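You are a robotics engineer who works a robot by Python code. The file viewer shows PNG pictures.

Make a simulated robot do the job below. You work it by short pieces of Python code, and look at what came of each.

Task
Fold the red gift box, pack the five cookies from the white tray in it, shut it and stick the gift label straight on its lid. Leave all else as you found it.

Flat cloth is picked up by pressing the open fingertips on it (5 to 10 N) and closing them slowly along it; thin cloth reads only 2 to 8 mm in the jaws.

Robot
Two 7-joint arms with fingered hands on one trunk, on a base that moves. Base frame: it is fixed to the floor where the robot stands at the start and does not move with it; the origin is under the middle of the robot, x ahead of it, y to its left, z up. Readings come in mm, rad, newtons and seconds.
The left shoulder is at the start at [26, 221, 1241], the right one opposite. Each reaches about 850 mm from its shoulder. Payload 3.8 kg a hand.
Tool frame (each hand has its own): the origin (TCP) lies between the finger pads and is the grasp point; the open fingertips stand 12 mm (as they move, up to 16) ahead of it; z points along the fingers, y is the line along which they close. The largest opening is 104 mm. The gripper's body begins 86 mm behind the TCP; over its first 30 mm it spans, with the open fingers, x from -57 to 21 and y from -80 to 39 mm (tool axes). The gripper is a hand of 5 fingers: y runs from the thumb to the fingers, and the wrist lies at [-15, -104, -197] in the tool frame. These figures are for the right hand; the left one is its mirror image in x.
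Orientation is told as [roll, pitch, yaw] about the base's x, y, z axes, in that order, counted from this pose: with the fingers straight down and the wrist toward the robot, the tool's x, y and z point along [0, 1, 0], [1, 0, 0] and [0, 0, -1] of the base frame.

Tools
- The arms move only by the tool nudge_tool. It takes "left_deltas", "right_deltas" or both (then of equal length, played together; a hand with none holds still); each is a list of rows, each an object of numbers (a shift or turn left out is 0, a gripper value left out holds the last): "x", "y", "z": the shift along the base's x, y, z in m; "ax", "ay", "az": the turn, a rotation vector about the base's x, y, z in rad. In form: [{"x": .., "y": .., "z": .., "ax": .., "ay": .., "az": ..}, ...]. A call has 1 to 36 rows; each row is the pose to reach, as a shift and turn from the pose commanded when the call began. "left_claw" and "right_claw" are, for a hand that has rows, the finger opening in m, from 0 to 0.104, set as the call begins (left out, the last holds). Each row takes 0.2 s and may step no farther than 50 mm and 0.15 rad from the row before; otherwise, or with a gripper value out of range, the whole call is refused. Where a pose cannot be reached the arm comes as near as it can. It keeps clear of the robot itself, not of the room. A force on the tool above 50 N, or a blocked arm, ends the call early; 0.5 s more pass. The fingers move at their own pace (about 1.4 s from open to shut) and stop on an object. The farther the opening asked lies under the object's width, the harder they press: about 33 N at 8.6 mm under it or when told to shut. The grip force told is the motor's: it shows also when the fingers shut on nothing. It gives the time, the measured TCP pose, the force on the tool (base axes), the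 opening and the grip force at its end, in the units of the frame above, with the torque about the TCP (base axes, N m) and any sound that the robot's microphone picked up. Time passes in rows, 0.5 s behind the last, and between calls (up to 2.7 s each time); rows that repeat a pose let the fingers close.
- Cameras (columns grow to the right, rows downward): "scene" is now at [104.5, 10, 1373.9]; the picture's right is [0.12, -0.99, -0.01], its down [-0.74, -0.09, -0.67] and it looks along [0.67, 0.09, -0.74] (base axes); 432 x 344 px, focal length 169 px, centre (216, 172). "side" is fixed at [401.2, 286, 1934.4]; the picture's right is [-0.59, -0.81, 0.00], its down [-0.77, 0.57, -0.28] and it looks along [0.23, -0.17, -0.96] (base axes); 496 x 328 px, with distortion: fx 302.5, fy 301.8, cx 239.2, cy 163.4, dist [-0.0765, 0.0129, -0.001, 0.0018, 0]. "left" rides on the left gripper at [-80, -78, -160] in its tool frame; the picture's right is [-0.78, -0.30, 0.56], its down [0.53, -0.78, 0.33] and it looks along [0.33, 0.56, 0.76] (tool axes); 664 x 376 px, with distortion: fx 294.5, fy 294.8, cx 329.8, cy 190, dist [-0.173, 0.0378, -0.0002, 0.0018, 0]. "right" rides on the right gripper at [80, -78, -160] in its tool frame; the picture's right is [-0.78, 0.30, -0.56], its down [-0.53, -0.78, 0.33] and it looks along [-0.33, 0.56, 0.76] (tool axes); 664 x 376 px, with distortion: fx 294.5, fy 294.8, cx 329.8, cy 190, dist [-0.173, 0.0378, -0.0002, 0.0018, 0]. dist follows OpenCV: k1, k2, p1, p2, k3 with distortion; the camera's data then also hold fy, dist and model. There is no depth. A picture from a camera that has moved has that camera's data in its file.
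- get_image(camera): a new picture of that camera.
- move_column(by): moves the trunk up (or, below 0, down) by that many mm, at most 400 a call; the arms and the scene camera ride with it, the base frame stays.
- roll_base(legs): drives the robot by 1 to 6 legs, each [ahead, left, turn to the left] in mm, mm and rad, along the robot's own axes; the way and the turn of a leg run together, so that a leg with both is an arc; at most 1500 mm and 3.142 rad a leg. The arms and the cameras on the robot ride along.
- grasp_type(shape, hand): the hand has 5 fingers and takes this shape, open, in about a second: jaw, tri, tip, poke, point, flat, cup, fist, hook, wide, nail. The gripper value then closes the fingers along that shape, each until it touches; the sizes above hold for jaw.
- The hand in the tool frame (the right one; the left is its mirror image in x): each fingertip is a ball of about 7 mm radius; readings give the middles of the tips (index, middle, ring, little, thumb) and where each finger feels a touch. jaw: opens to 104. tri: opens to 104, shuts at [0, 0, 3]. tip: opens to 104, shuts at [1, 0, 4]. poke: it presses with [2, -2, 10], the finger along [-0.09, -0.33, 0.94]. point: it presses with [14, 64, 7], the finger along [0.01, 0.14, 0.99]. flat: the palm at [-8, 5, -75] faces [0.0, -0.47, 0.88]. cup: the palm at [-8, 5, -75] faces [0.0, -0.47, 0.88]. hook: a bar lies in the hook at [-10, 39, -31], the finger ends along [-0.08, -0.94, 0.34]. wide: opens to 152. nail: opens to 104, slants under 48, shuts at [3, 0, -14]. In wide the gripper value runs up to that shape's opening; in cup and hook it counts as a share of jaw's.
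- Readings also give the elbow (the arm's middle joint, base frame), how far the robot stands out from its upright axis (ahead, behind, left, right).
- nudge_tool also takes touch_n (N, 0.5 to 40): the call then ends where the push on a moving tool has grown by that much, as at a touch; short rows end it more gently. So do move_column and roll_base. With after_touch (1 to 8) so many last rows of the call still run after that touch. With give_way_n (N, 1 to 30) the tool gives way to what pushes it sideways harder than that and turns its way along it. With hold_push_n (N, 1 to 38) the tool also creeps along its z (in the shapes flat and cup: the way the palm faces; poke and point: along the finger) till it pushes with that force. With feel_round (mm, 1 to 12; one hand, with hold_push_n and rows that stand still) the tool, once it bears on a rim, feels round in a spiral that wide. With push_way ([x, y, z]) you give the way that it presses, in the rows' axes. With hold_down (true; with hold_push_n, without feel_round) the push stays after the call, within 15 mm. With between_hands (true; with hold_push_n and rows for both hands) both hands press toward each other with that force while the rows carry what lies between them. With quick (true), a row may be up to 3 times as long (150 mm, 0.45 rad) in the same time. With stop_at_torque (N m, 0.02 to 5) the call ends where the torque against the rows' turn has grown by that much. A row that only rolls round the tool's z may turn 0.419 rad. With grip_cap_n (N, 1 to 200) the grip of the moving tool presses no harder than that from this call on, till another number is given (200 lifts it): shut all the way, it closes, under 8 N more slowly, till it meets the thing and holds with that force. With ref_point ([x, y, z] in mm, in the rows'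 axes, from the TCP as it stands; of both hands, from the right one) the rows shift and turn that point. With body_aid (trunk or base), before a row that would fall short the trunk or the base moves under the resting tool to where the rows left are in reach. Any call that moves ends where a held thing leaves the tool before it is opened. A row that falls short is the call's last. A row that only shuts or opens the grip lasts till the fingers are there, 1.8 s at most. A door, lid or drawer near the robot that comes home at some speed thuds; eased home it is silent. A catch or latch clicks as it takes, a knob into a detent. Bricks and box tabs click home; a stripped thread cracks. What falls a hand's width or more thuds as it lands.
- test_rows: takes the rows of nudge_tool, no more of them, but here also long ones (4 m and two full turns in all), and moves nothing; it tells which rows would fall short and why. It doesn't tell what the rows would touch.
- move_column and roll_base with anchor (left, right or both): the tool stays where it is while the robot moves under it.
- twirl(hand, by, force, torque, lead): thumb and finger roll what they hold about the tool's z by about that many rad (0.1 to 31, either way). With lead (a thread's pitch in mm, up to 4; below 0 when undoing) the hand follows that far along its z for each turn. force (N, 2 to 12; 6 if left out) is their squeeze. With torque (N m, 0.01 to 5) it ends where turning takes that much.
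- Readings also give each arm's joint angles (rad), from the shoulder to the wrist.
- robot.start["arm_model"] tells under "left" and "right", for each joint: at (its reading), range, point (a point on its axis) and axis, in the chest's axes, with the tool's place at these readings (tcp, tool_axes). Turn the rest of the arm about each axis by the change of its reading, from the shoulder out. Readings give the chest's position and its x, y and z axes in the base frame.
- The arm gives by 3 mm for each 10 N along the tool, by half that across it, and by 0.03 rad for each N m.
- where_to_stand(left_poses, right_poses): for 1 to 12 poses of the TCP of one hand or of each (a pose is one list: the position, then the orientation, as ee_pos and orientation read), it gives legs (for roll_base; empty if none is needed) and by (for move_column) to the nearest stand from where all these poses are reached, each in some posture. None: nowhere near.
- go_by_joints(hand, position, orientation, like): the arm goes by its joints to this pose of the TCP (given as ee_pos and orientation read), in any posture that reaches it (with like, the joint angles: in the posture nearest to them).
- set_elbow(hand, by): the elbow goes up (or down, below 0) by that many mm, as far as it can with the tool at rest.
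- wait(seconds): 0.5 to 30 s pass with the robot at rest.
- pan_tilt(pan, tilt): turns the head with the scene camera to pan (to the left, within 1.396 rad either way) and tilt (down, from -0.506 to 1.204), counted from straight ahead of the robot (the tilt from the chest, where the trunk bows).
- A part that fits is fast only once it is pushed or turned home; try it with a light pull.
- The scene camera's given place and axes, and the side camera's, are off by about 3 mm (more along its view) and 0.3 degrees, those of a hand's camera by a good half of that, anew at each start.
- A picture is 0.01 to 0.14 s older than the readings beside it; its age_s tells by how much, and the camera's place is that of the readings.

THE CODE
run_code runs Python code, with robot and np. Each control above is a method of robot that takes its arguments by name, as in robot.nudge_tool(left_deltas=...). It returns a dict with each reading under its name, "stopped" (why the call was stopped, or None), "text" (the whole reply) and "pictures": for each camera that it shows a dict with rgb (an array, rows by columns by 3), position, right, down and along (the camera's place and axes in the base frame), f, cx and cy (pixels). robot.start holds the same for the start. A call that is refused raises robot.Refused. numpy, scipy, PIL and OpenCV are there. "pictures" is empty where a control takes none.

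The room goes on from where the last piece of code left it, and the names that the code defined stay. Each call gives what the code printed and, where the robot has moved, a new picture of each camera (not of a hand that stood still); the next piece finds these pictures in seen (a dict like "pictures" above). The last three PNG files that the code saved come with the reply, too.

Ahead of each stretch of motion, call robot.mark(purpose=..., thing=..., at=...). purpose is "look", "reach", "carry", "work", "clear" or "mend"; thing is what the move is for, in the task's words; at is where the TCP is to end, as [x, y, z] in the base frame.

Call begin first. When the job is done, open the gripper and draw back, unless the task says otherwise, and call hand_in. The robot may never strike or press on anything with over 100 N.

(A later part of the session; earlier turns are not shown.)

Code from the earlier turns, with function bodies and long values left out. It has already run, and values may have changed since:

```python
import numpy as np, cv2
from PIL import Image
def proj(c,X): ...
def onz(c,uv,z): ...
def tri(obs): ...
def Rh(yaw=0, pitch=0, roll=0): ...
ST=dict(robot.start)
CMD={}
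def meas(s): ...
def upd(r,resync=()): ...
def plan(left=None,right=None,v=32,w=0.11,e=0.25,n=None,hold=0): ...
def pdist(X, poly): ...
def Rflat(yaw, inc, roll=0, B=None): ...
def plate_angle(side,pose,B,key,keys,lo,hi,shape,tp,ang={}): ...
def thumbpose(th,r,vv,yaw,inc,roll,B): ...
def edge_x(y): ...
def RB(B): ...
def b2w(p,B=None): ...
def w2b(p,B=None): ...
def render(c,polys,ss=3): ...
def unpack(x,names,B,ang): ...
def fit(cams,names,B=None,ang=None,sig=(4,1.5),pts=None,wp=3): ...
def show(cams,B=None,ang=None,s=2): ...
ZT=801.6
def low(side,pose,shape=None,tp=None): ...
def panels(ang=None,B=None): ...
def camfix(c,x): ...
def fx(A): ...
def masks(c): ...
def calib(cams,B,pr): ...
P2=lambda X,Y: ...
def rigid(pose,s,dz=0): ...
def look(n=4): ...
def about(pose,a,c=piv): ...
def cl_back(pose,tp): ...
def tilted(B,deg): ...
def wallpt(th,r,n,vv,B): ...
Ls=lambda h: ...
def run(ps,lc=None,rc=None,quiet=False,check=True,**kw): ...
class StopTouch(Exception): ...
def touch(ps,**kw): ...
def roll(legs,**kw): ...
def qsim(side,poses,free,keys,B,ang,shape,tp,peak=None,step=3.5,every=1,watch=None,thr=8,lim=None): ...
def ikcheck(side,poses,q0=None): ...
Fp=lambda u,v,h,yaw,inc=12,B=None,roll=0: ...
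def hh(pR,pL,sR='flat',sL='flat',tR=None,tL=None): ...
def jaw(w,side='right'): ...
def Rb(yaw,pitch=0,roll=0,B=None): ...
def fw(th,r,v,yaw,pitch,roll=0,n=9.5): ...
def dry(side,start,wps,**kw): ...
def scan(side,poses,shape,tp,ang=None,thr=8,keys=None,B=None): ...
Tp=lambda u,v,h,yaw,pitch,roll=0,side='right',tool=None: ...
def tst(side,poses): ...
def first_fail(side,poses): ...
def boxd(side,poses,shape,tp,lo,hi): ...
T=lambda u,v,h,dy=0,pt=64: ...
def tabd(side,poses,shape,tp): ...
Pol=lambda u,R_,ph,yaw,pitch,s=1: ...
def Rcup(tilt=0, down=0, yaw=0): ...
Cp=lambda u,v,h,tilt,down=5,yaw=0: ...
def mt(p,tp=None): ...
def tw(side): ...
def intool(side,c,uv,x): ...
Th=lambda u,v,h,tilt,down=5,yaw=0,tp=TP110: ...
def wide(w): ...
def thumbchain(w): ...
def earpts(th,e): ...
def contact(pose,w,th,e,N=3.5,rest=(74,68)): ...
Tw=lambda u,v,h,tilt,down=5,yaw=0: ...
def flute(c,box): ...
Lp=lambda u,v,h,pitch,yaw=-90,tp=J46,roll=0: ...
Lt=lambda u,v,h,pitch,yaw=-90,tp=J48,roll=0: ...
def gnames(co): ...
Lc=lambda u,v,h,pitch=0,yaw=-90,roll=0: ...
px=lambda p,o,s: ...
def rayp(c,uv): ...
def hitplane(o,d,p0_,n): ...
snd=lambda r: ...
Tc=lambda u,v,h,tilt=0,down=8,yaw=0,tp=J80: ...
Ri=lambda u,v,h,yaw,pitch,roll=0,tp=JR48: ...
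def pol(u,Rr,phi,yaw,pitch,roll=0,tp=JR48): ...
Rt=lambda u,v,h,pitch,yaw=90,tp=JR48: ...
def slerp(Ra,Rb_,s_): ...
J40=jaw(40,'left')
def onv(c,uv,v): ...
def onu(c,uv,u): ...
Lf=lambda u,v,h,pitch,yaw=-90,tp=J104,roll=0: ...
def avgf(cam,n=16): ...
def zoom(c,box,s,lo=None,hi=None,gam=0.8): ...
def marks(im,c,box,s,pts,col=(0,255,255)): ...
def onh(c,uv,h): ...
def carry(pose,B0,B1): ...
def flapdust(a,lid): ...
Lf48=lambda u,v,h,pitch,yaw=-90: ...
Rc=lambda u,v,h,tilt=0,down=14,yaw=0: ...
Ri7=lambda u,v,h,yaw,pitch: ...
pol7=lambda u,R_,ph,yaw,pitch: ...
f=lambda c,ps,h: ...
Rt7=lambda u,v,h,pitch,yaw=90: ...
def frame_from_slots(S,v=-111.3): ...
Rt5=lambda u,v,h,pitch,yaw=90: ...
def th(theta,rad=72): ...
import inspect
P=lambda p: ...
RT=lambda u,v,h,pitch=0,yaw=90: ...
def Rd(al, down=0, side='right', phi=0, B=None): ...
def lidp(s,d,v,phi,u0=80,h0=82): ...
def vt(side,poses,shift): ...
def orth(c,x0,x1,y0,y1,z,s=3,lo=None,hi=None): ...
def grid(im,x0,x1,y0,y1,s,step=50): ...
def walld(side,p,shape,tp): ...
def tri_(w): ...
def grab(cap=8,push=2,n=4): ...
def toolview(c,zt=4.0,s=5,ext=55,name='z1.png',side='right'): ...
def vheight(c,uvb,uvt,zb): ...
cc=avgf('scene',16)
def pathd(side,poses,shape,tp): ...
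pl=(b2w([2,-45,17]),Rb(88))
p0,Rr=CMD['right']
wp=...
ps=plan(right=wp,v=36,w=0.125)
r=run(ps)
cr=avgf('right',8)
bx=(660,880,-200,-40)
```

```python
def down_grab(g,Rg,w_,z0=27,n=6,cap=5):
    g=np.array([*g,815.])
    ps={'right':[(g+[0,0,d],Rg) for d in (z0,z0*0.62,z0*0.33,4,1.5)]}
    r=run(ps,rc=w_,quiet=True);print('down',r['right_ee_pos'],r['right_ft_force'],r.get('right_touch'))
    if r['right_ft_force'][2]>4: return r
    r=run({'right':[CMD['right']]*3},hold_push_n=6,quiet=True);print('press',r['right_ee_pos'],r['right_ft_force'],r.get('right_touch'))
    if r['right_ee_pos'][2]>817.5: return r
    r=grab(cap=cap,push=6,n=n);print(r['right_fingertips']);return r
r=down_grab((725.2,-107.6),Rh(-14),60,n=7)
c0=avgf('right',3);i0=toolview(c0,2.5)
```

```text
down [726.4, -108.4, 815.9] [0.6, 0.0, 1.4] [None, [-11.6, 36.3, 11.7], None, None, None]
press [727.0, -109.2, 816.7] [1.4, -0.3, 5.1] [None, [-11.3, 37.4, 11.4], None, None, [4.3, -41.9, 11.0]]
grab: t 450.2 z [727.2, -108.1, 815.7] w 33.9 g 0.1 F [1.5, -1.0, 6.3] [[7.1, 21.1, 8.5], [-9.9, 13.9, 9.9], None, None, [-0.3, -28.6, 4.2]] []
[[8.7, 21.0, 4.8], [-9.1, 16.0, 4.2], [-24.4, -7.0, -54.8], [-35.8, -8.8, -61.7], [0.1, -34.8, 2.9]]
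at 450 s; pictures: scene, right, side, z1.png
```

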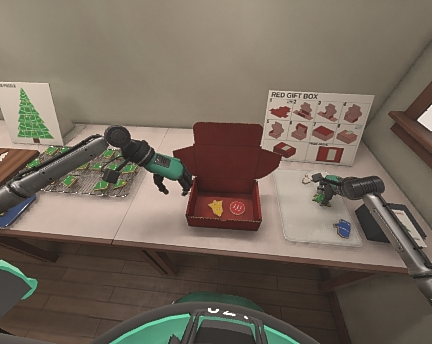

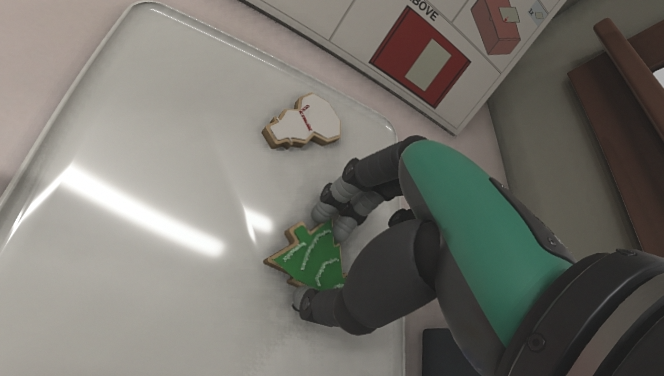

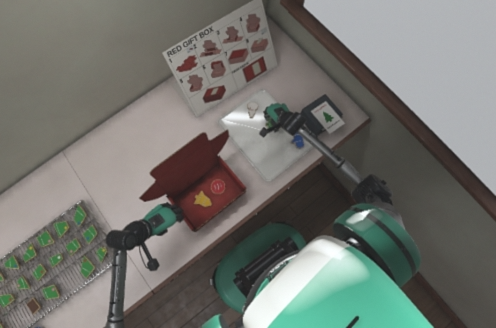

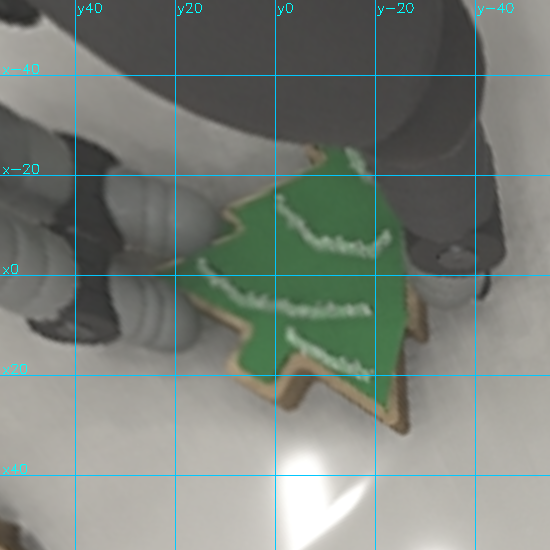

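```python
r=run({'right':[CMD['right']]*2},hold_push_n=6,quiet=True);print(r['right_grip_width'],r['right_grasp_force'],r.get('right_touch'),r['right_fingertips'])
if r['right_grasp_force']>3:
    c0=avgf('right',2)
    p0,Rr=meas('right');CMD['right']=(p0-[0,0,1.8],Rr)
    robot.mark(purpose='carry',thing='cookie (green tree)',at=b2w([0,28,24]).tolist())
    r=run({'right':[(p0+[0,0,d],Rr) for d in (2,7,12)]});print(r.get('right_touch'),r['right_fingertips'])
    c1=avgf('right',2)
    Image.fromarray(np.concatenate([zoom(c,(240,180,380,330),5,lo=10,hi=170) for c in(c0,c1)],1)).save('z1.png')
```

```text
28.3 5.2 [[6.9, 12.5, 11.8], [-4.5, 6.2, 7.2], None, None, [-0.3, -36.9, 4.6]] [[10.0, 11.6, 5.4], [-7.7, 8.5, 5.3], [-24.4, -7.0, -54.8], [-35.8, -8.8, -61.7], [-0.4, -41.7, 3.3]]
t 452.3 stopped: None
  right pos [ 726.2 -109.   826.5] rpy [0.001, 0.006, -0.251] F [0.2, 0.2, -0.3] M [0.0, 0.05, -0.02] w 27.5 g 5.3 cmd-meas [ 1.9 -0.8  2.8]
   | right_touch: [[6.4, 9.4, 5.0], [-4.3, 6.1, 5.3], -, -, [0.4, -36.0, 6.3]]
   | right joints allow a turn about the tool's z of: [2.269, -2.094]
   | stops so far: 1, the hardest at 52 N
[[6.4, 9.4, 5.0], [-4.3, 6.1, 5.3], None, None, [0.4, -36.0, 6.3]] [[10.7, 11.2, 4.7], [-8.9, 9.0, 5.3], [-25.2, -7.3, -63.6], [-36.7, -7.5, -68.4], [-0.1, -40.8, 3.4]]
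at 452 s; pictures: scene, right, side, z1.png
```

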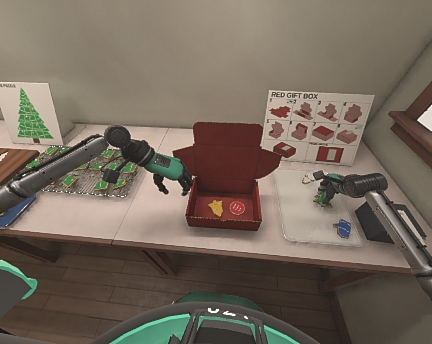

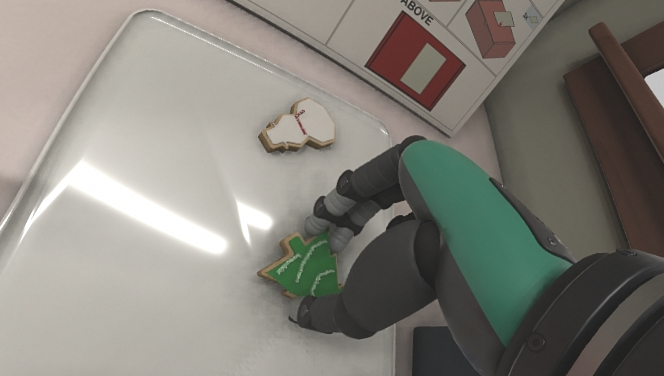

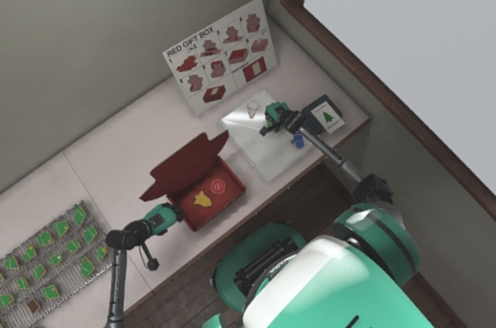

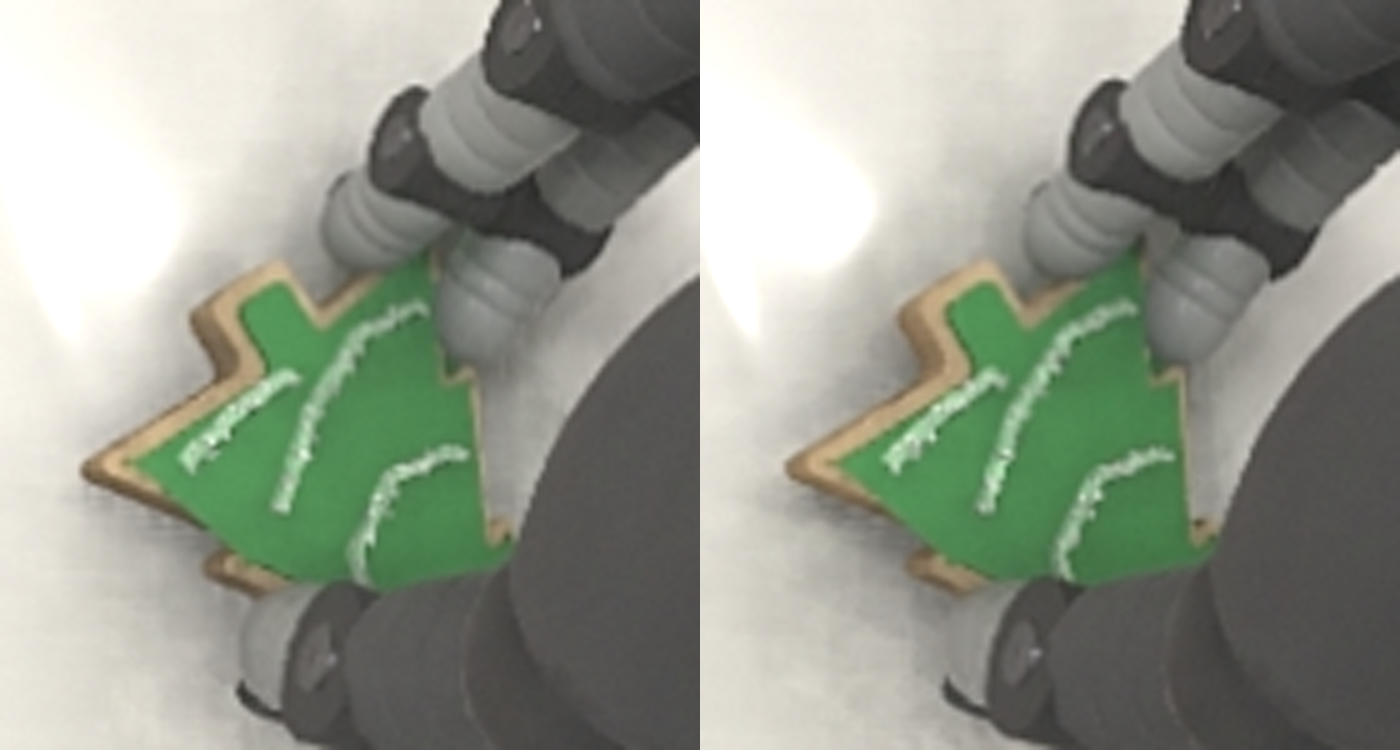

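```python
r=upd(robot.wait(seconds=1.5));print(r['right_grip_width'],r['right_grasp_force'],r.get('right_touch'),r['right_fingertips'],snd(r))
c2=avgf('right',2)
Image.fromarray(np.concatenate([zoom(c,(240,180,380,330),5,lo=10,hi=170) for c in(c1,c2)],1)).save('z1.png')
```

```text
27.5 4.7 [[5.6, 9.0, 5.0], [-4.9, 5.6, 4.4], None, None, [0.7, -35.7, 6.2]] [[10.7, 11.2, 4.7], [-8.9, 9.0, 5.3], [-24.6, -4.7, -64.3], [-36.9, -6.4, -69.4], [-0.1, -40.8, 3.4]] []
at 454 s; pictures: scene, side, z1.png
```

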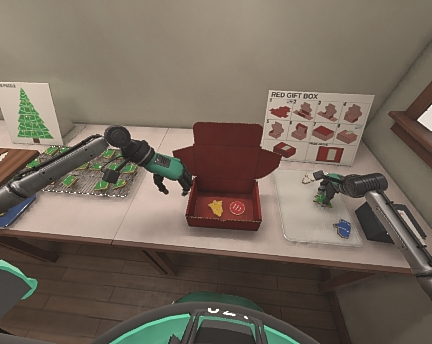

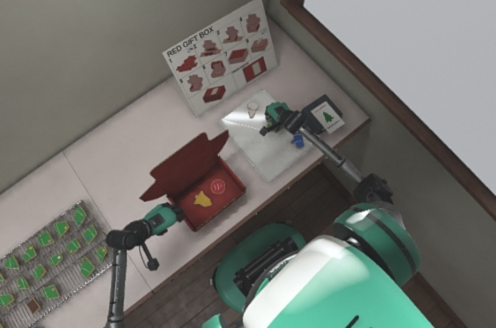

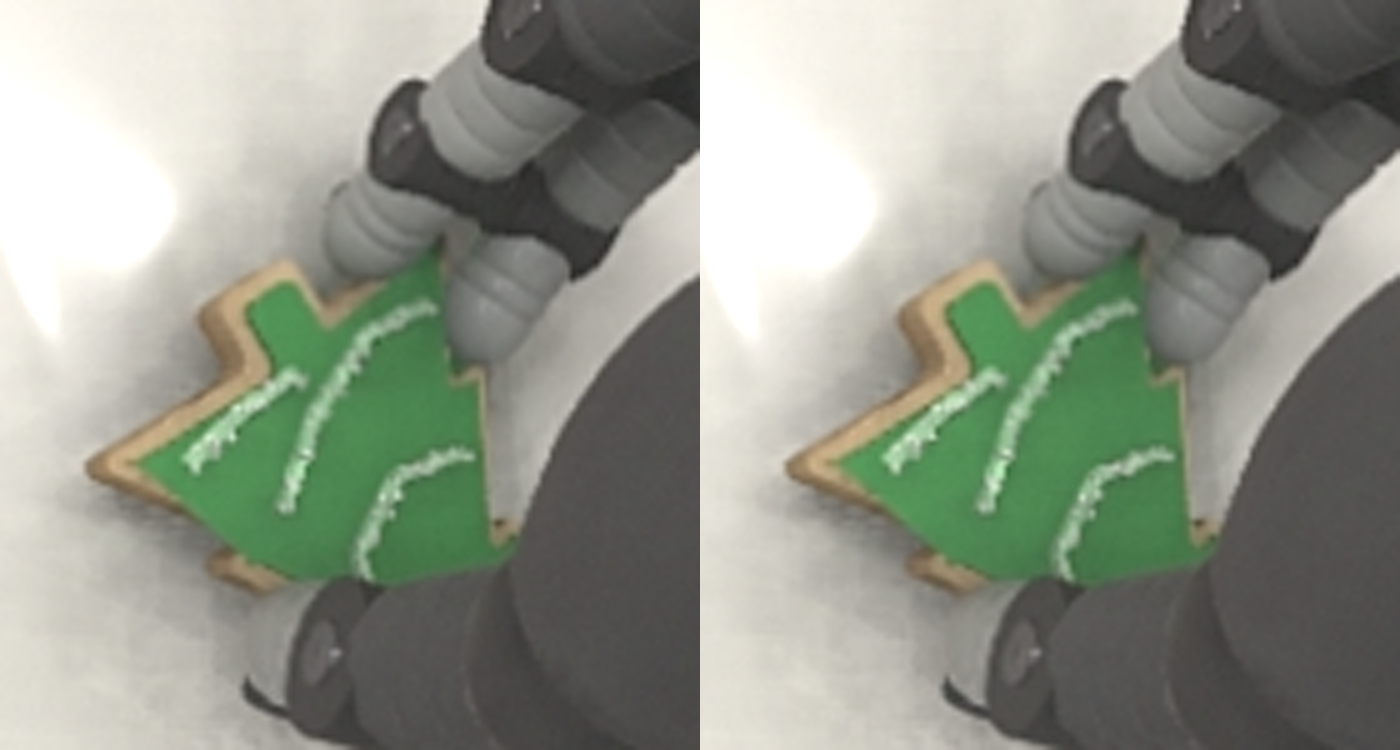

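```python
CMD['right']=meas('right')
p0,Rr=CMD['right']
yw=75
wp=[(p0+[-3,3,26],Rr),(np.array([690,-50,897.]),Rh(10)),(np.array([650,40,924.]),Rh(42)),(b2w([2,-110,124]),Rb(66)),(b2w([6,-42,110]),Rb(yw)),(b2w([8,-31,65]),Rb(yw)),(b2w([8,-31,27]),Rb(yw))]
ps=plan(right=wp,v=32,e=0.2)
ps['right']+=[(b2w([8,-31,23]),Rb(yw))]
d=pathd('right',ps['right'],'jaw',tri_(60));print(len(ps['right']),d,walld('right',ps['right'][-1],'jaw',tri_(70)),min(hh(p,meas('left'),'jaw','jaw',tri_(60),J40)[0] for p in ps['right'][-10:]))
assert min(d.values())>3
robot.mark(purpose='carry',thing='cookie (green tree)',at=ps['right'][-1][0].tolist())
r=run(ps);print(r.get('right_touch'),w2b(meas('right')[0]))
```

```text
23 {'R': 27, 'L': 76, 'F': 56, 'B': 9, 'lid': 7} {'R': 25, 'L': 74, 'F': 56, 'B': 9, 'lid': 7} 76
t 458.6 stopped: None
  right pos [646.6 233.6 826. ] rpy [0.0, -0.004, 1.359] F [-0.6, -0.7, 0.4] M [-0.07, 0.01, 0.0] w 27.4 g 5.1 cmd-meas [-0.99 -1.24  0.3 ]
   | right_touch: [[5.4, 9.0, 3.6], [-4.7, 5.9, 6.5], -, -, [0.6, -36.6, 6.0]]
   | right joints allow a turn about the tool's z of: [2.094, -2.443]
   | stops so far: 1, the hardest at 52 N
[[5.4, 9.0, 3.6], [-4.7, 5.9, 6.5], None, None, [0.6, -36.6, 6.0]] [  9.05 -29.81  22.7 ]
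at 459 s; pictures: scene, right, side
```

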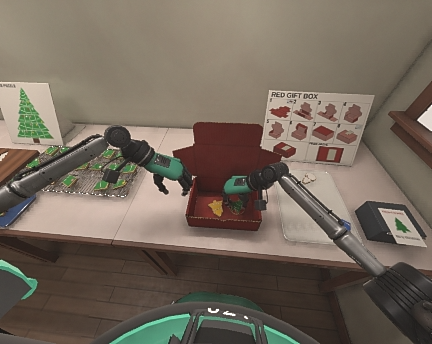

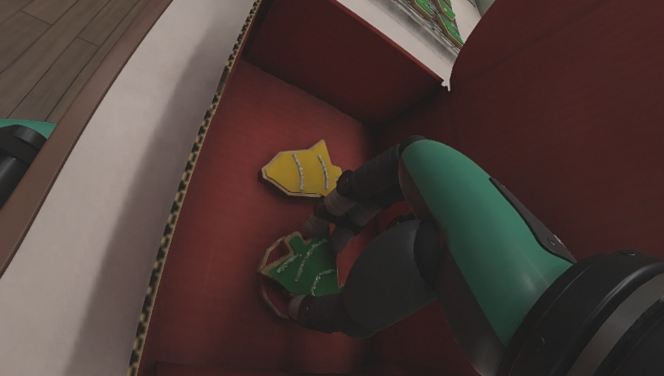

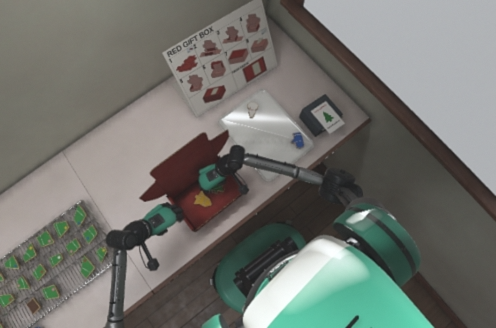

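```python
robot.mark(purpose='clear',thing='cookie (green tree)',at=b2w([0,-40,115]).tolist())
r=run({'right':[(CMD['right'][0]-[0,0,0.8],CMD['right'][1])]},rc=70,grip_cap_n=8,quiet=True);print(r['right_grip_width'],r['right_grasp_force'],r.get('right_touch'),snd(r),r['right_fingertips'])
for y_ in (45,50,55,62):
    print(y_,tst('right',[(b2w([0,-40,120]),Rb(75)),(np.array([650,0,920.]),Rh(65)),(np.array([815.6,-80,850.]),Rh(y_)),(np.array([815.6,-80,812.]),Rh(y_))]))
print(ST['chest position'],ST['chest axes'])
```

```text
73.0 0.1 None [] [[9.2, 43.1, 3.9], [-8.7, 41.5, 4.3], [-24.9, -6.3, -55.8], [-36.1, -7.9, -62.1], [-0.3, -42.9, 2.4]]
45 ok
50 ok
55 ok
62 ('4', 'the arm is stretched', '7.0', '0.0')
[191.3, 237.3, 1240.8] [[0.9984, 0.0091, -0.0565], [-0.0091, 1.0, -0.0001], [0.0565, 0.0006, 0.9984]]
at 460 s; pictures: scene, right, side
```

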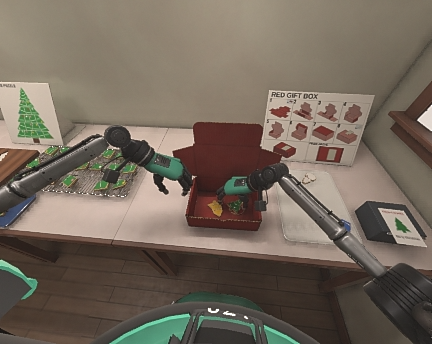

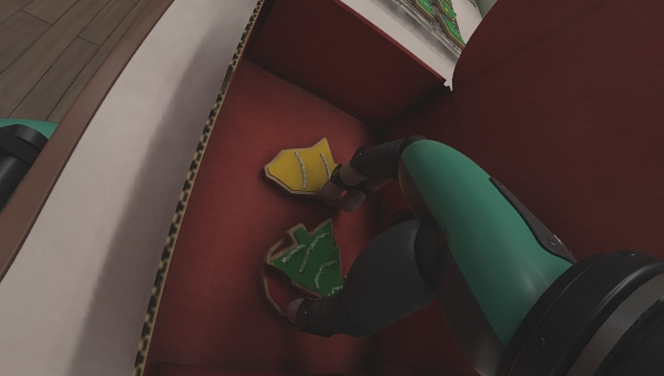

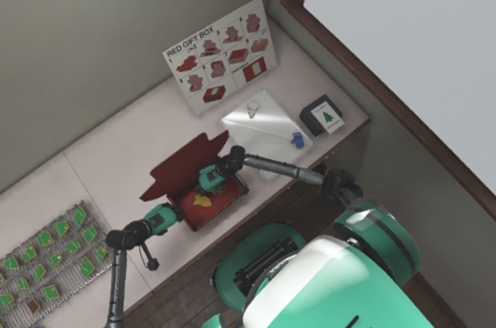

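```python
p0,Rr=CMD['right']
first=[(p0+[0,0,12],Rr),(p0+[-1,0,34],Rr)]
r=run({'right':first},quiet=True) if False else None
wp=[(b2w([2,-40,100]),Rb(75)),(b2w([-8,-125,124]),Rb(72)),(np.array([660,5,920.]),Rh(64)),(np.array([750,-55,885.]),Rh(56)),(np.array([812,-78,848.]),Rh(52))]
ps={'right':first+dry('right',first[-1],wp,v=36,e=0.15)}
d=pathd('right',ps['right'],'jaw',tri_(70));print(len(ps['right']),d,tst('right',ps['right']))
assert min(d.values())>5
robot.mark(purpose='reach',thing='cookie (white snowman)',at=[817,-80,815])
r=run({'right':ps['right'][:2]},quiet=True) if False else None
r=run(ps)
cr=avgf('right',8)
bx=(760,880,-150,-20)
Image.fromarray(grid(orth(cr,*bx,812.5,6),*bx,6,25)).save('z1.png')
```

```text
17 {'R': 20, 'L': 74, 'F': 57, 'B': 11, 'lid': 7} ok
t 463.9 stopped: None
  right pos [810.9 -76.1 846.7] rpy [0.002, -0.001, 0.913] F [-0.1, -0.4, 0.9] M [-0.02, 0.03, 0.01] w 72.8 g 0.0 cmd-meas [ 1.1 -1.9  1.3]
   | right joints allow a turn about the tool's z of: [2.618, -0.175]
   | stops so far: 1, the hardest at 52 N
at 464 s; pictures: scene, right, side, z1.png
```

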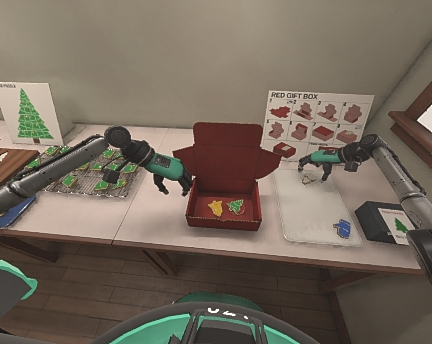

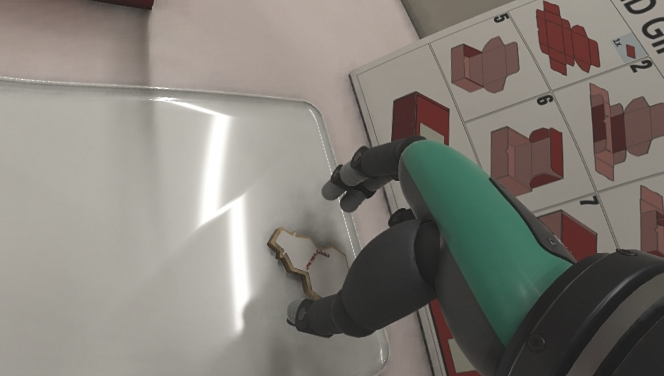

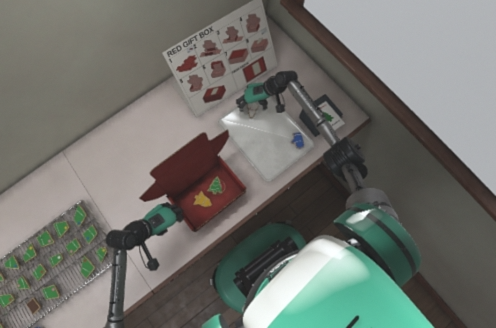

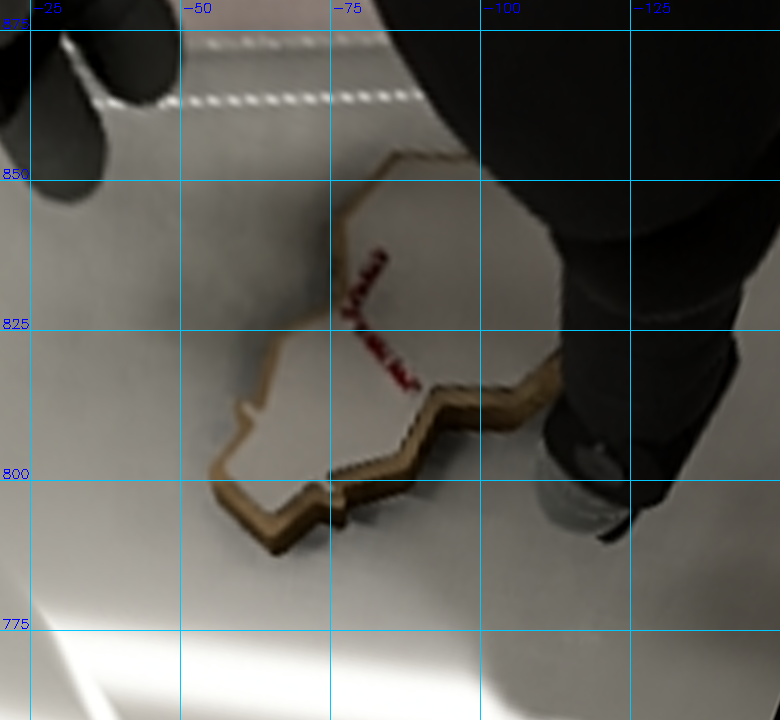

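```python
r=down_grab((817,-79.8),Rh(52),44,z0=25,n=9)
if r['right_grasp_force']<3 and r['right_grip_width']<42:
    r=run({'right':[CMD['right']]*2},hold_push_n=6,quiet=True);print(r['right_grip_width'],r['right_grasp_force'],r.get('right_touch'),r['right_fingertips'])
if r['right_grasp_force']>3:
    c0=avgf('right',2)
    p0,Rr=meas('right');CMD['right']=(p0-[0,0,1.8],Rr)
    robot.mark(purpose='carry',thing='cookie (white snowman)',at=b2w([0,28,23]).tolist())
    r=run({'right':[(p0+[0,0,d],Rr) for d in (2,7,12)]});print(r.get('right_touch'),r['right_fingertips'])
    c1=avgf('right',2)
    Image.fromarray(np.concatenate([zoom(c,(240,180,380,330),5,lo=10,hi=170) for c in(c0,c1)],1)).save('z1.png')
```

```text
down [817.2, -78.8, 817.7] [0.7, 0.4, -0.7] None
press [817.4, -78.9, 815.3] [-0.2, -0.9, 5.3] [None, [-13.1, 26.3, 11.6], None, None, [3.9, -34.2, 11.9]]
grab: t 468.3 z [816.9, -79.3, 815.5] w 20.7 g 4.9 F [-0.5, -0.7, 6.0] [[8.4, 10.0, 3.9], [-8.6, 6.9, 3.6], None, None, [2.5, -23.6, 8.2]] []
[[7.3, 14.4, 4.3], [-8.0, 12.1, 4.2], [-24.8, -6.9, -60.7], [-36.2, -7.1, -66.7], [-0.8, -23.1, 3.2]]
t 469.3 stopped: None
  right pos [816.5 -78.8 827.1] rpy [0.0, -0.004, 0.91] F [-0.5, 0.0, 0.3] M [-0.02, 0.02, 0.0] w 20.7 g 5.0 cmd-meas [ 0.4 -0.5  0.4]
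   | right_touch: [[9.4, 10.0, 3.5], [-8.7, 6.2, 4.1], -, -, [0.2, -17.6, 3.0]]
   | right joints allow a turn about the tool's z of: [2.618, -0.175]
   | stops so far: 1, the hardest at 52 N
[[9.4, 10.0, 3.5], [-8.7, 6.2, 4.1], None, None, [0.2, -17.6, 3.0]] [[7.3, 14.4, 4.3], [-8.0, 12.1, 4.2], [-25.5, -5.1, -64.3], [-37.1, -5.9, -68.6], [-0.8, -23.1, 3.2]]
at 469 s; pictures: scene, right, side, z1.png
```

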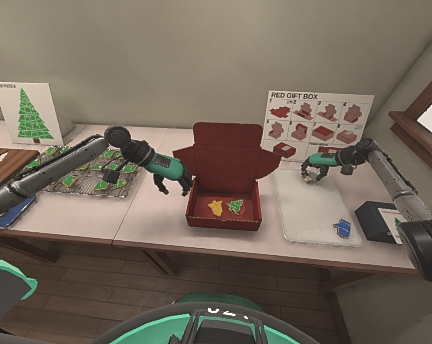

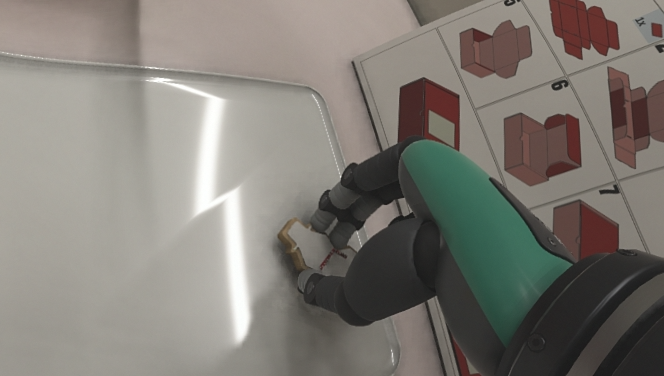

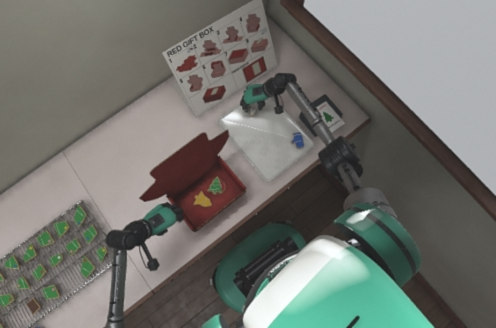

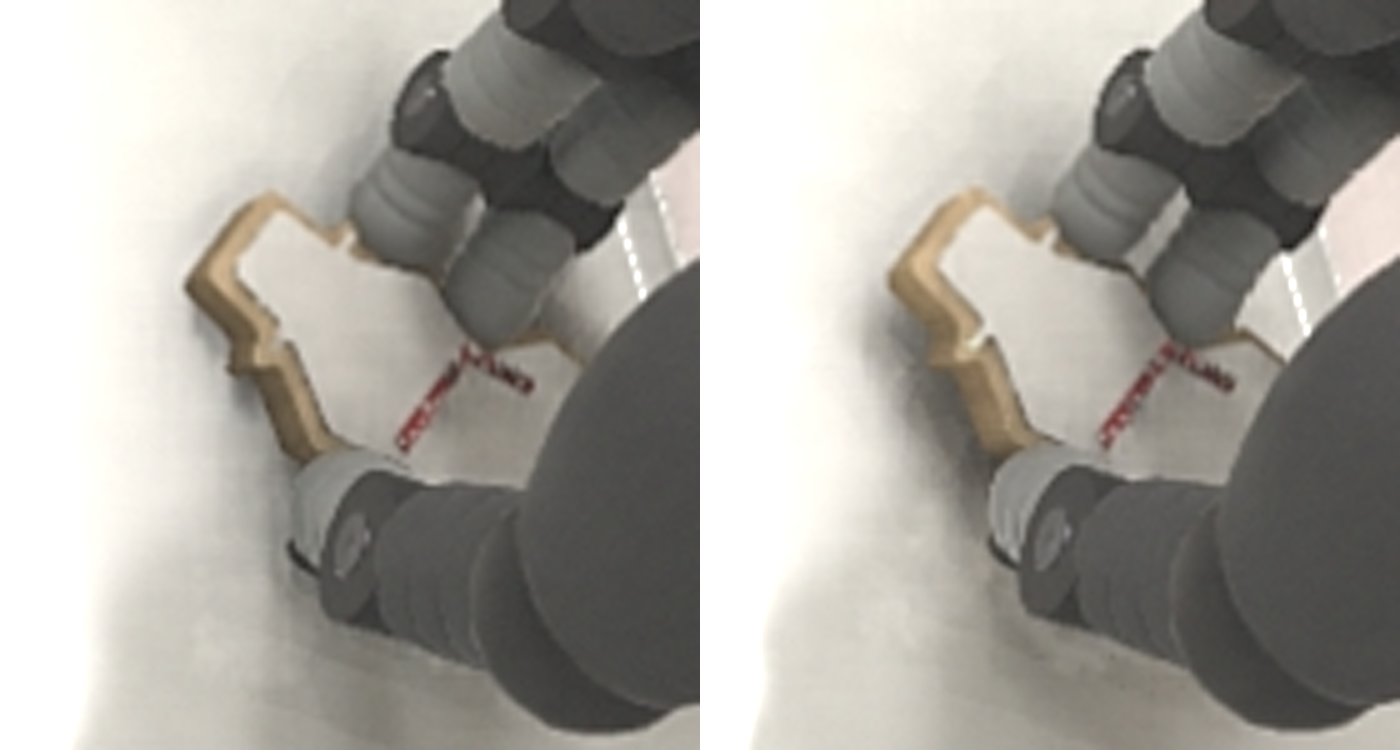

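```python
CMD['right']=meas('right')
p0,Rr=CMD['right']
yw=88
wp=[(p0+[-8,3,26],Rr),(np.array([735,-45,897.]),Rh(58)),(np.array([650,40,924.]),Rh(74)),(b2w([-8,-100,124]),Rb(85)),(b2w([-9,12,112]),Rb(yw)),(b2w([-9,33,68]),Rb(yw)),(b2w([-9,33,27]),Rb(yw))]
ps=plan(right=wp,v=34,e=0.2)
ps['right']+=[(b2w([-9,33,22.5]),Rb(yw))]
d=pathd('right',ps['right'],'jaw',tri_(30));print(len(ps['right']),d,walld('right',ps['right'][-1],'jaw',tri_(44)),min(hh(p,meas('left'),'jaw','jaw',tri_(44),J40)[0] for p in ps['right'][-10:]))
assert min(d.values())>3
robot.mark(purpose='carry',thing='cookie (white snowman)',at=ps['right'][-1][0].tolist())
if min(hh(p,meas('left'),'jaw','jaw',tri_(44),J40)[0] for p in ps['right'][-10:])>8:
    r=run(ps);print(r.get('right_touch'),w2b(meas('right')[0]))
```

```text
21 {'R': 30, 'L': 15, 'F': 42, 'B': 25, 'lid': 18} {'R': 78, 'L': 11, 'F': 42, 'B': 25, 'lid': 25} 24
t 474.0 stopped: None
  right pos [626.8 294.7 824.7] rpy [0.0, -0.003, 1.581] F [-0.6, -0.4, 0.1] M [0.0, -0.01, -0.01] w 19.4 g 5.1 cmd-meas [-1.08  0.83  1.1 ]
   | right_touch: [[9.3, 10.9, 4.0], [-9.2, 8.6, 4.2], -, -, [0.6, -17.7, 3.3]]
   | right joints allow a turn about the tool's z of: [1.92, -1.571]
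   | stops so far: 1, the hardest at 52 N
[[9.3, 10.9, 4.0], [-9.2, 8.6, 4.2], None, None, [0.6, -17.7, 3.3]] [-7.96 32.13 21.4 ]
at 474 s; pictures: scene, right, side
```

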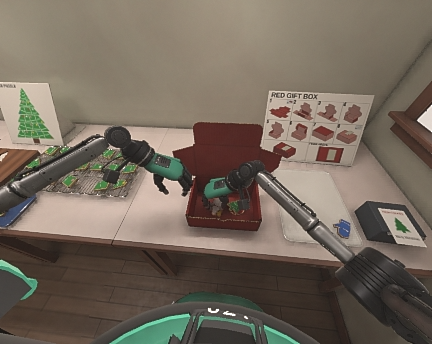

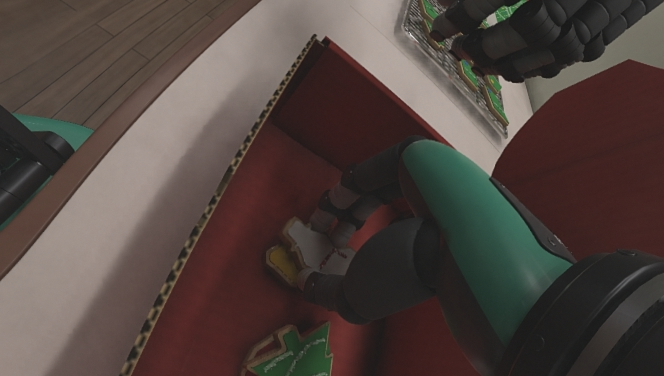

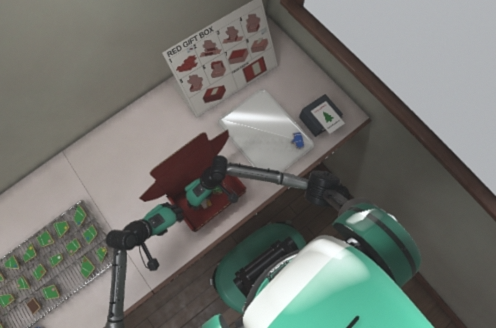

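```python
robot.mark(purpose='clear',thing='cookie (white snowman)',at=b2w([-8,20,115]).tolist())
r=run({'right':[CMD['right']]},rc=44,grip_cap_n=8,quiet=True);print(r['right_grip_width'],r['right_grasp_force'],r.get('right_touch'),snd(r),r['right_fingertips'])
cs4=avgf('side',16);cc4=avgf('scene',16)
Image.fromarray(np.concatenate([zoom(cs4,(280,85,360,160),10,lo=5,hi=170),zoom(cc4,(345,185,432,260),10,lo=5,hi=200)],1)).save('z1.png')
Image.fromarray(zoom(cc,(345,185,432,260),12,lo=5,hi=200)).save('z2.png')
```

```text
43.5 0.0 None [] [[8.7, 29.4, 4.1], [-9.3, 30.1, 4.2], [-24.6, -6.0, -56.4], [-36.1, -8.5, -61.7], [-0.7, -29.5, 2.9]]
at 476 s; pictures: scene, right, side, z1.png, z2.png
```

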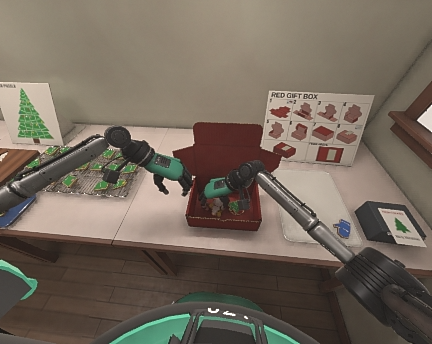

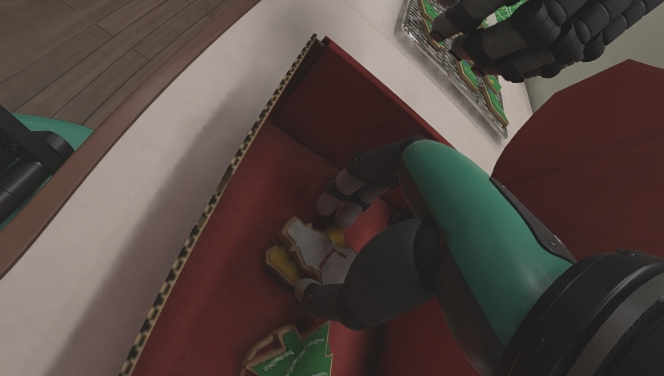

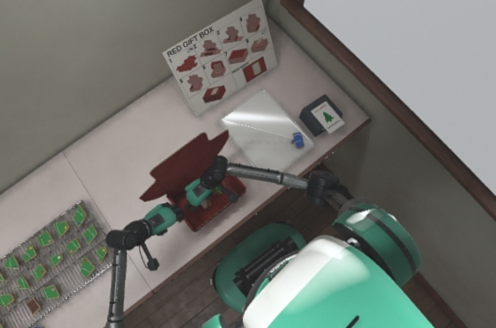

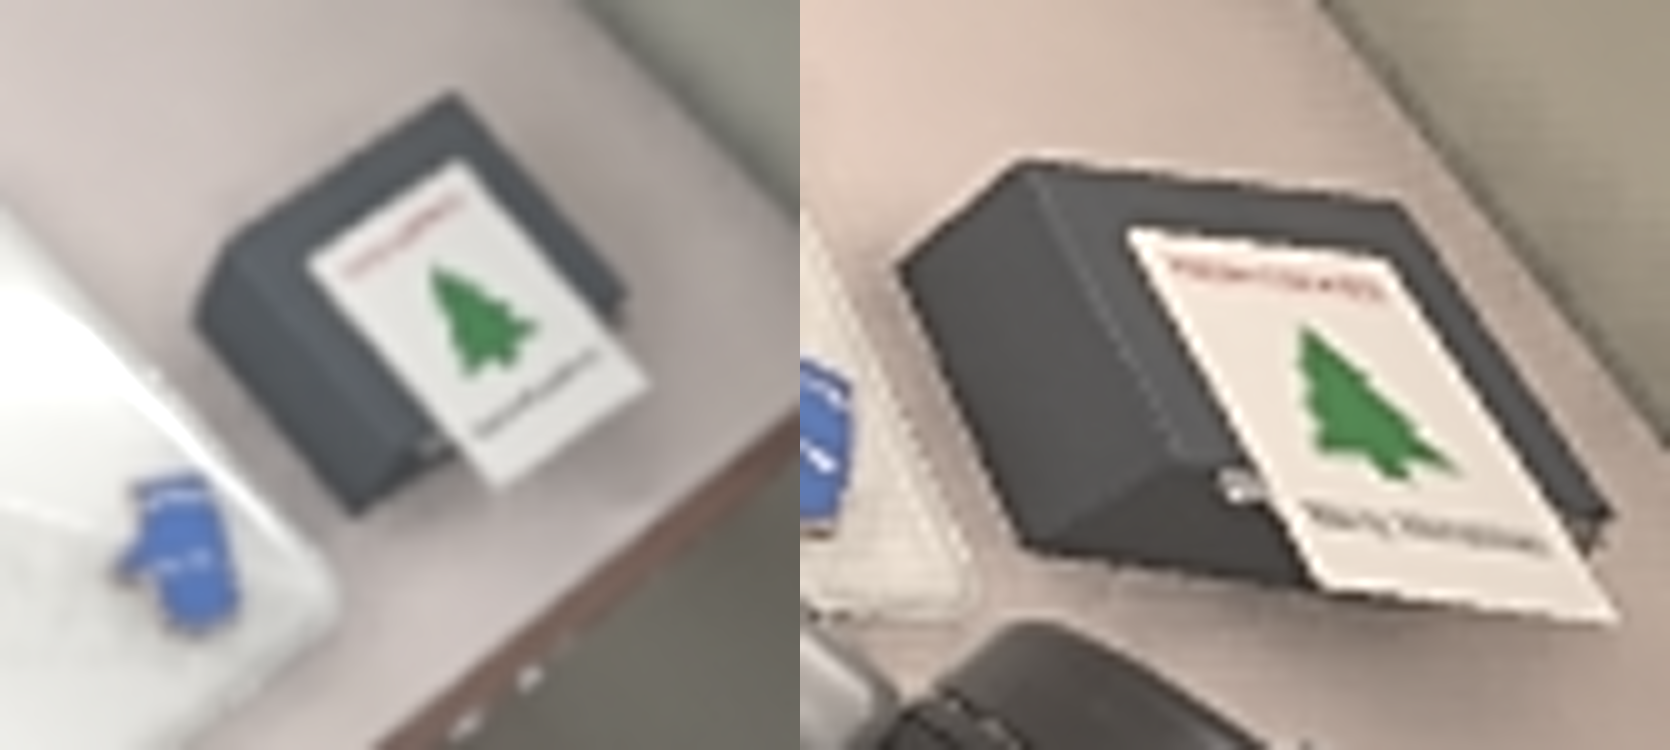

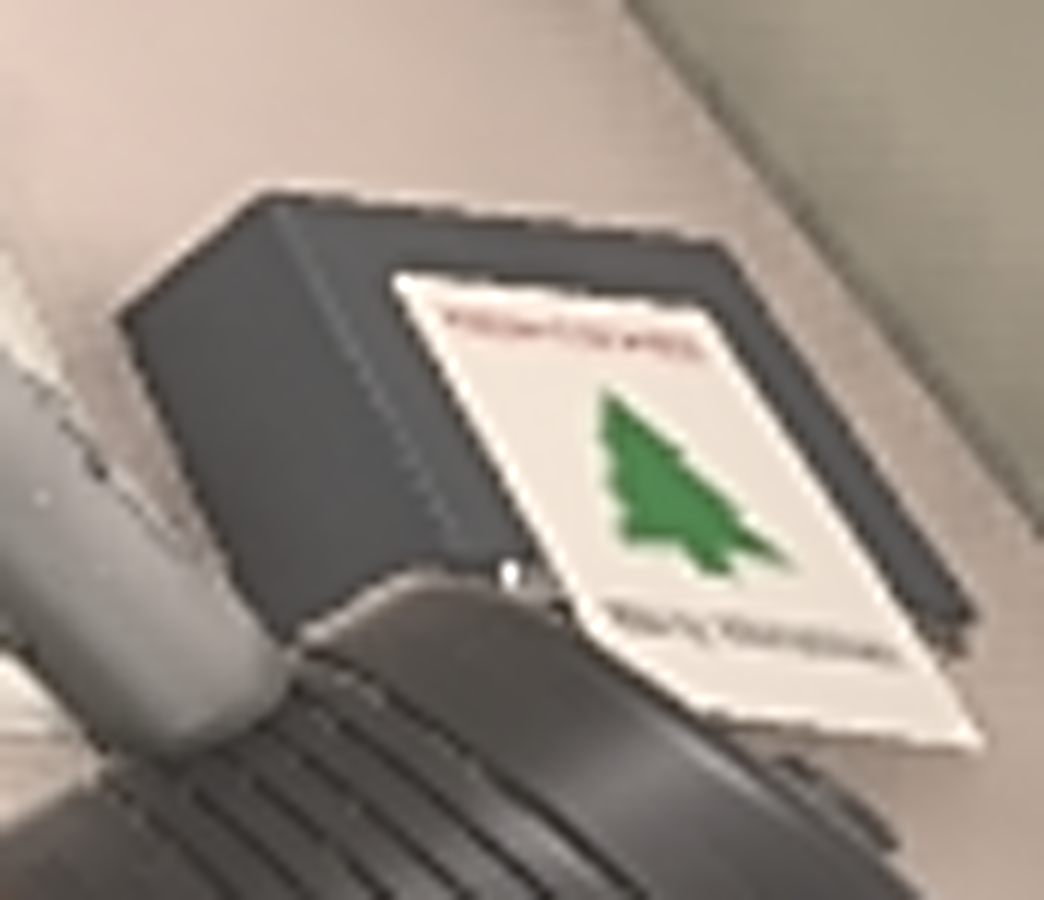

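```python
pc=lambda p:px((p[0]-800,p[1]),(345,185),10);pS=lambda p:px(p,(280,85),10)
b1=onz(cc4,pc((897,265)),ZT).ravel();b2=onz(cc4,pc((1028,548)),ZT).ravel();print('bottom',b1.round(),b2.round())
print(vheight(cc4,pc((897,265)),pc((1025,163)),ZT) if False else '')
for bb,tt in[(b1,(1025,163)),(b2,(1187,458))]:
    best=min(np.arange(20,120,0.5),key=lambda t:np.linalg.norm(proj(cc4,bb+[0,0,t])[0]-pc(tt)));print('h',best,np.linalg.norm(proj(cc4,bb+[0,0,best])[0]-pc(tt)))
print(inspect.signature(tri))
for a_,b_ in [((1128,232),(307,262)),((1385,260),(460,160)),((1618,622),(652,382)),((1320,587),(497,490))]:
    try: print(tri([(cc4,pc(a_)),(cs4,pS(b_))]))
    except Exception as e: print(tri(cc4,pc(a_),cs4,pS(b_)))
    print('   ',onz(cc4,pc(a_),ZT+62).round(),onz(cs4,pS(b_),ZT+62).round())
```

```text
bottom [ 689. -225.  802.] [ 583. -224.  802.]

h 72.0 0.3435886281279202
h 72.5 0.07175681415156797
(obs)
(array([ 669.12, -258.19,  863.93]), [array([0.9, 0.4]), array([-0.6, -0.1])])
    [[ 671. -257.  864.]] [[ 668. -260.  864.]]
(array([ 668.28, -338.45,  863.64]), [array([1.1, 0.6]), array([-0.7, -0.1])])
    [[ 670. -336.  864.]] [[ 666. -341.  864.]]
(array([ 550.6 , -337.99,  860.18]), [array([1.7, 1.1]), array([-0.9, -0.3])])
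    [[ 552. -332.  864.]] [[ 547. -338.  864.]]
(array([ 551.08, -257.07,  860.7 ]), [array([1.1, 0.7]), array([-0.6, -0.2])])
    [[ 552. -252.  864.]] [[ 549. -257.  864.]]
at 476 s; pictures: none, as the robot has not moved
```

```python
DL,DH=(543,-355,800),(690,-223,877)
p0,Rr=CMD['right']
first=[(p0+[0,0,12],Rr),(p0+[0,-2,36],Rr)]
wp=[(b2w([-10,18,102]),Rb(88)),(b2w([-18,-100,126]),Rb(80)),(np.array([612,30,922.]),Rh(66)),(np.array([602,-90,890.]),Rh(50)),(np.array([599,-148,850.]),Rh(42))]
ps={'right':first+dry('right',first[-1],wp,v=38,e=0.15)}
d=pathd('right',ps['right'],'jaw',tri_(60));print(len(ps['right']),d,tst('right',ps['right']),boxd('right',ps['right'],'jaw',tri_(70),DL,DH),[boxd('right',[(np.array([600,-155,815.]),Rh(y_))],'jaw',tri_(70),DL,DH) for y_ in(-20,0,20,42,69)])
assert min(d.values())>4
robot.mark(purpose='reach',thing='cookie (blue mitten)',at=[598,-152,815])
r=run(ps,rc=56)
cr=avgf('right',8)
bx=(535,680,-215,-90)
Image.fromarray(grid(orth(cr,*bx,812.5,6),*bx,6,25)).save('z1.png')
```

```text
17 {'R': 31, 'L': 8, 'F': 46, 'B': 31, 'lid': 25} ok 37 [8, 10, 15, 26, 18]
t 479.9 stopped: None
  right pos [ 599.7 -148.2  847.3] rpy [-0.001, -0.002, 0.734] F [0.3, -0.6, 0.8] M [0.01, -0.04, 0.02] w 54.8 g 0.1 cmd-meas [-0.7  0.2  2.7]
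   | right joints allow a turn about the tool's z of: [4.887, -2.618]
   | stops so far: 1, the hardest at 52 N
at 480 s; pictures: scene, right, side, z1.png
```

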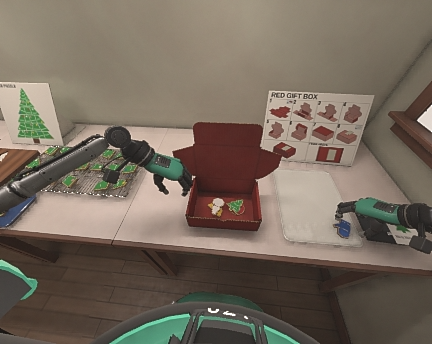

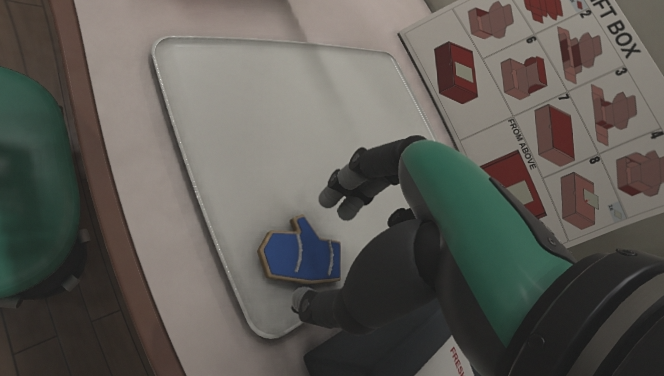

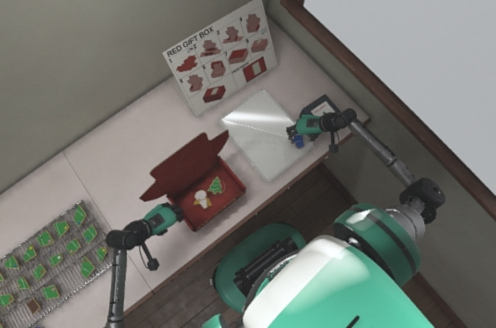

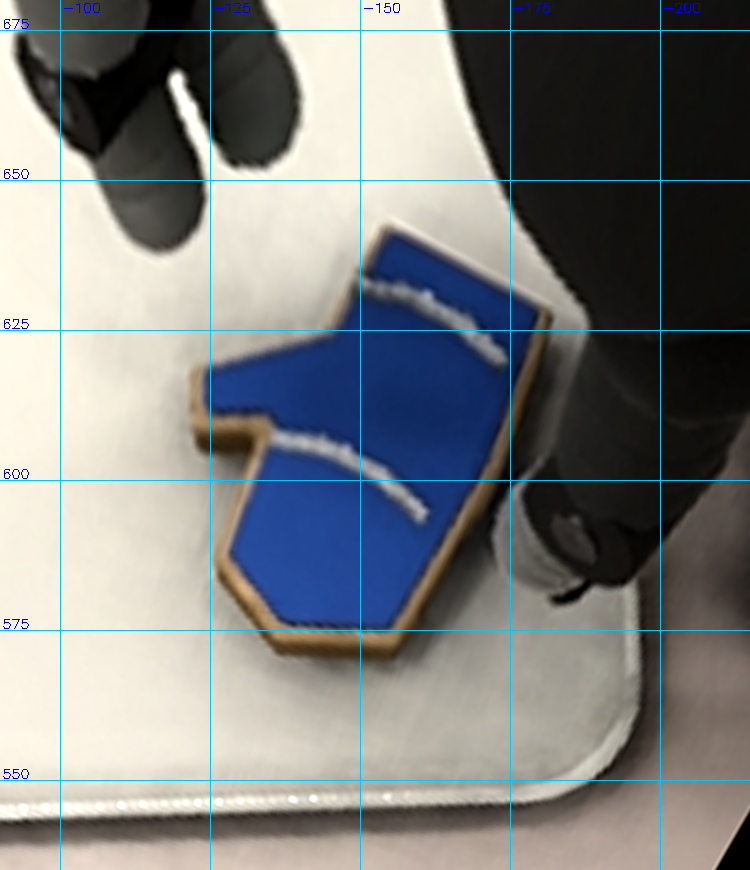

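```python
r=down_grab((600.3,-138.2),Rh(12),62,z0=25,n=8)
if r['right_grasp_force']<3 and r['right_grip_width']<58:
    r=run({'right':[CMD['right']]*2},hold_push_n=6,quiet=True);print(r['right_grip_width'],r['right_grasp_force'],r.get('right_touch'),r['right_fingertips'])
if r['right_grasp_force']>3:
    c0=avgf('right',2)
    p0,Rr=meas('right');CMD['right']=(p0-[0,0,1.8],Rr)
    robot.mark(purpose='carry',thing='cookie (blue mitten)',at=b2w([-10,-46,32]).tolist())
    r=run({'right':[(p0+[0,0,d],Rr) for d in (2,7,12)]});print(r.get('right_touch'),r['right_fingertips'])
    c1=avgf('right',2)
    Image.fromarray(np.concatenate([zoom(c,(240,180,380,330),5,lo=10,hi=170) for c in(c0,c1)],1)).save('z1.png')
```

```text
Traceback (most recent call last):
  File "code290", line 1, in <module>
    r=down_grab((600.3,-138.2),Rh(12),62,z0=25,n=8)
  File "code279", line 4, in down_grab
    r=run(ps,rc=w_,quiet=True);print('down',r['right_ee_pos'],r['right_ft_force'],r.get('right_touch'))
  File "code55", line 12, in run
    r=robot.nudge_tool(**a,**kw);upd(r)
Refused: row 1 steps farther than a row can; nothing moved
at 480 s; pictures: scene, side
```

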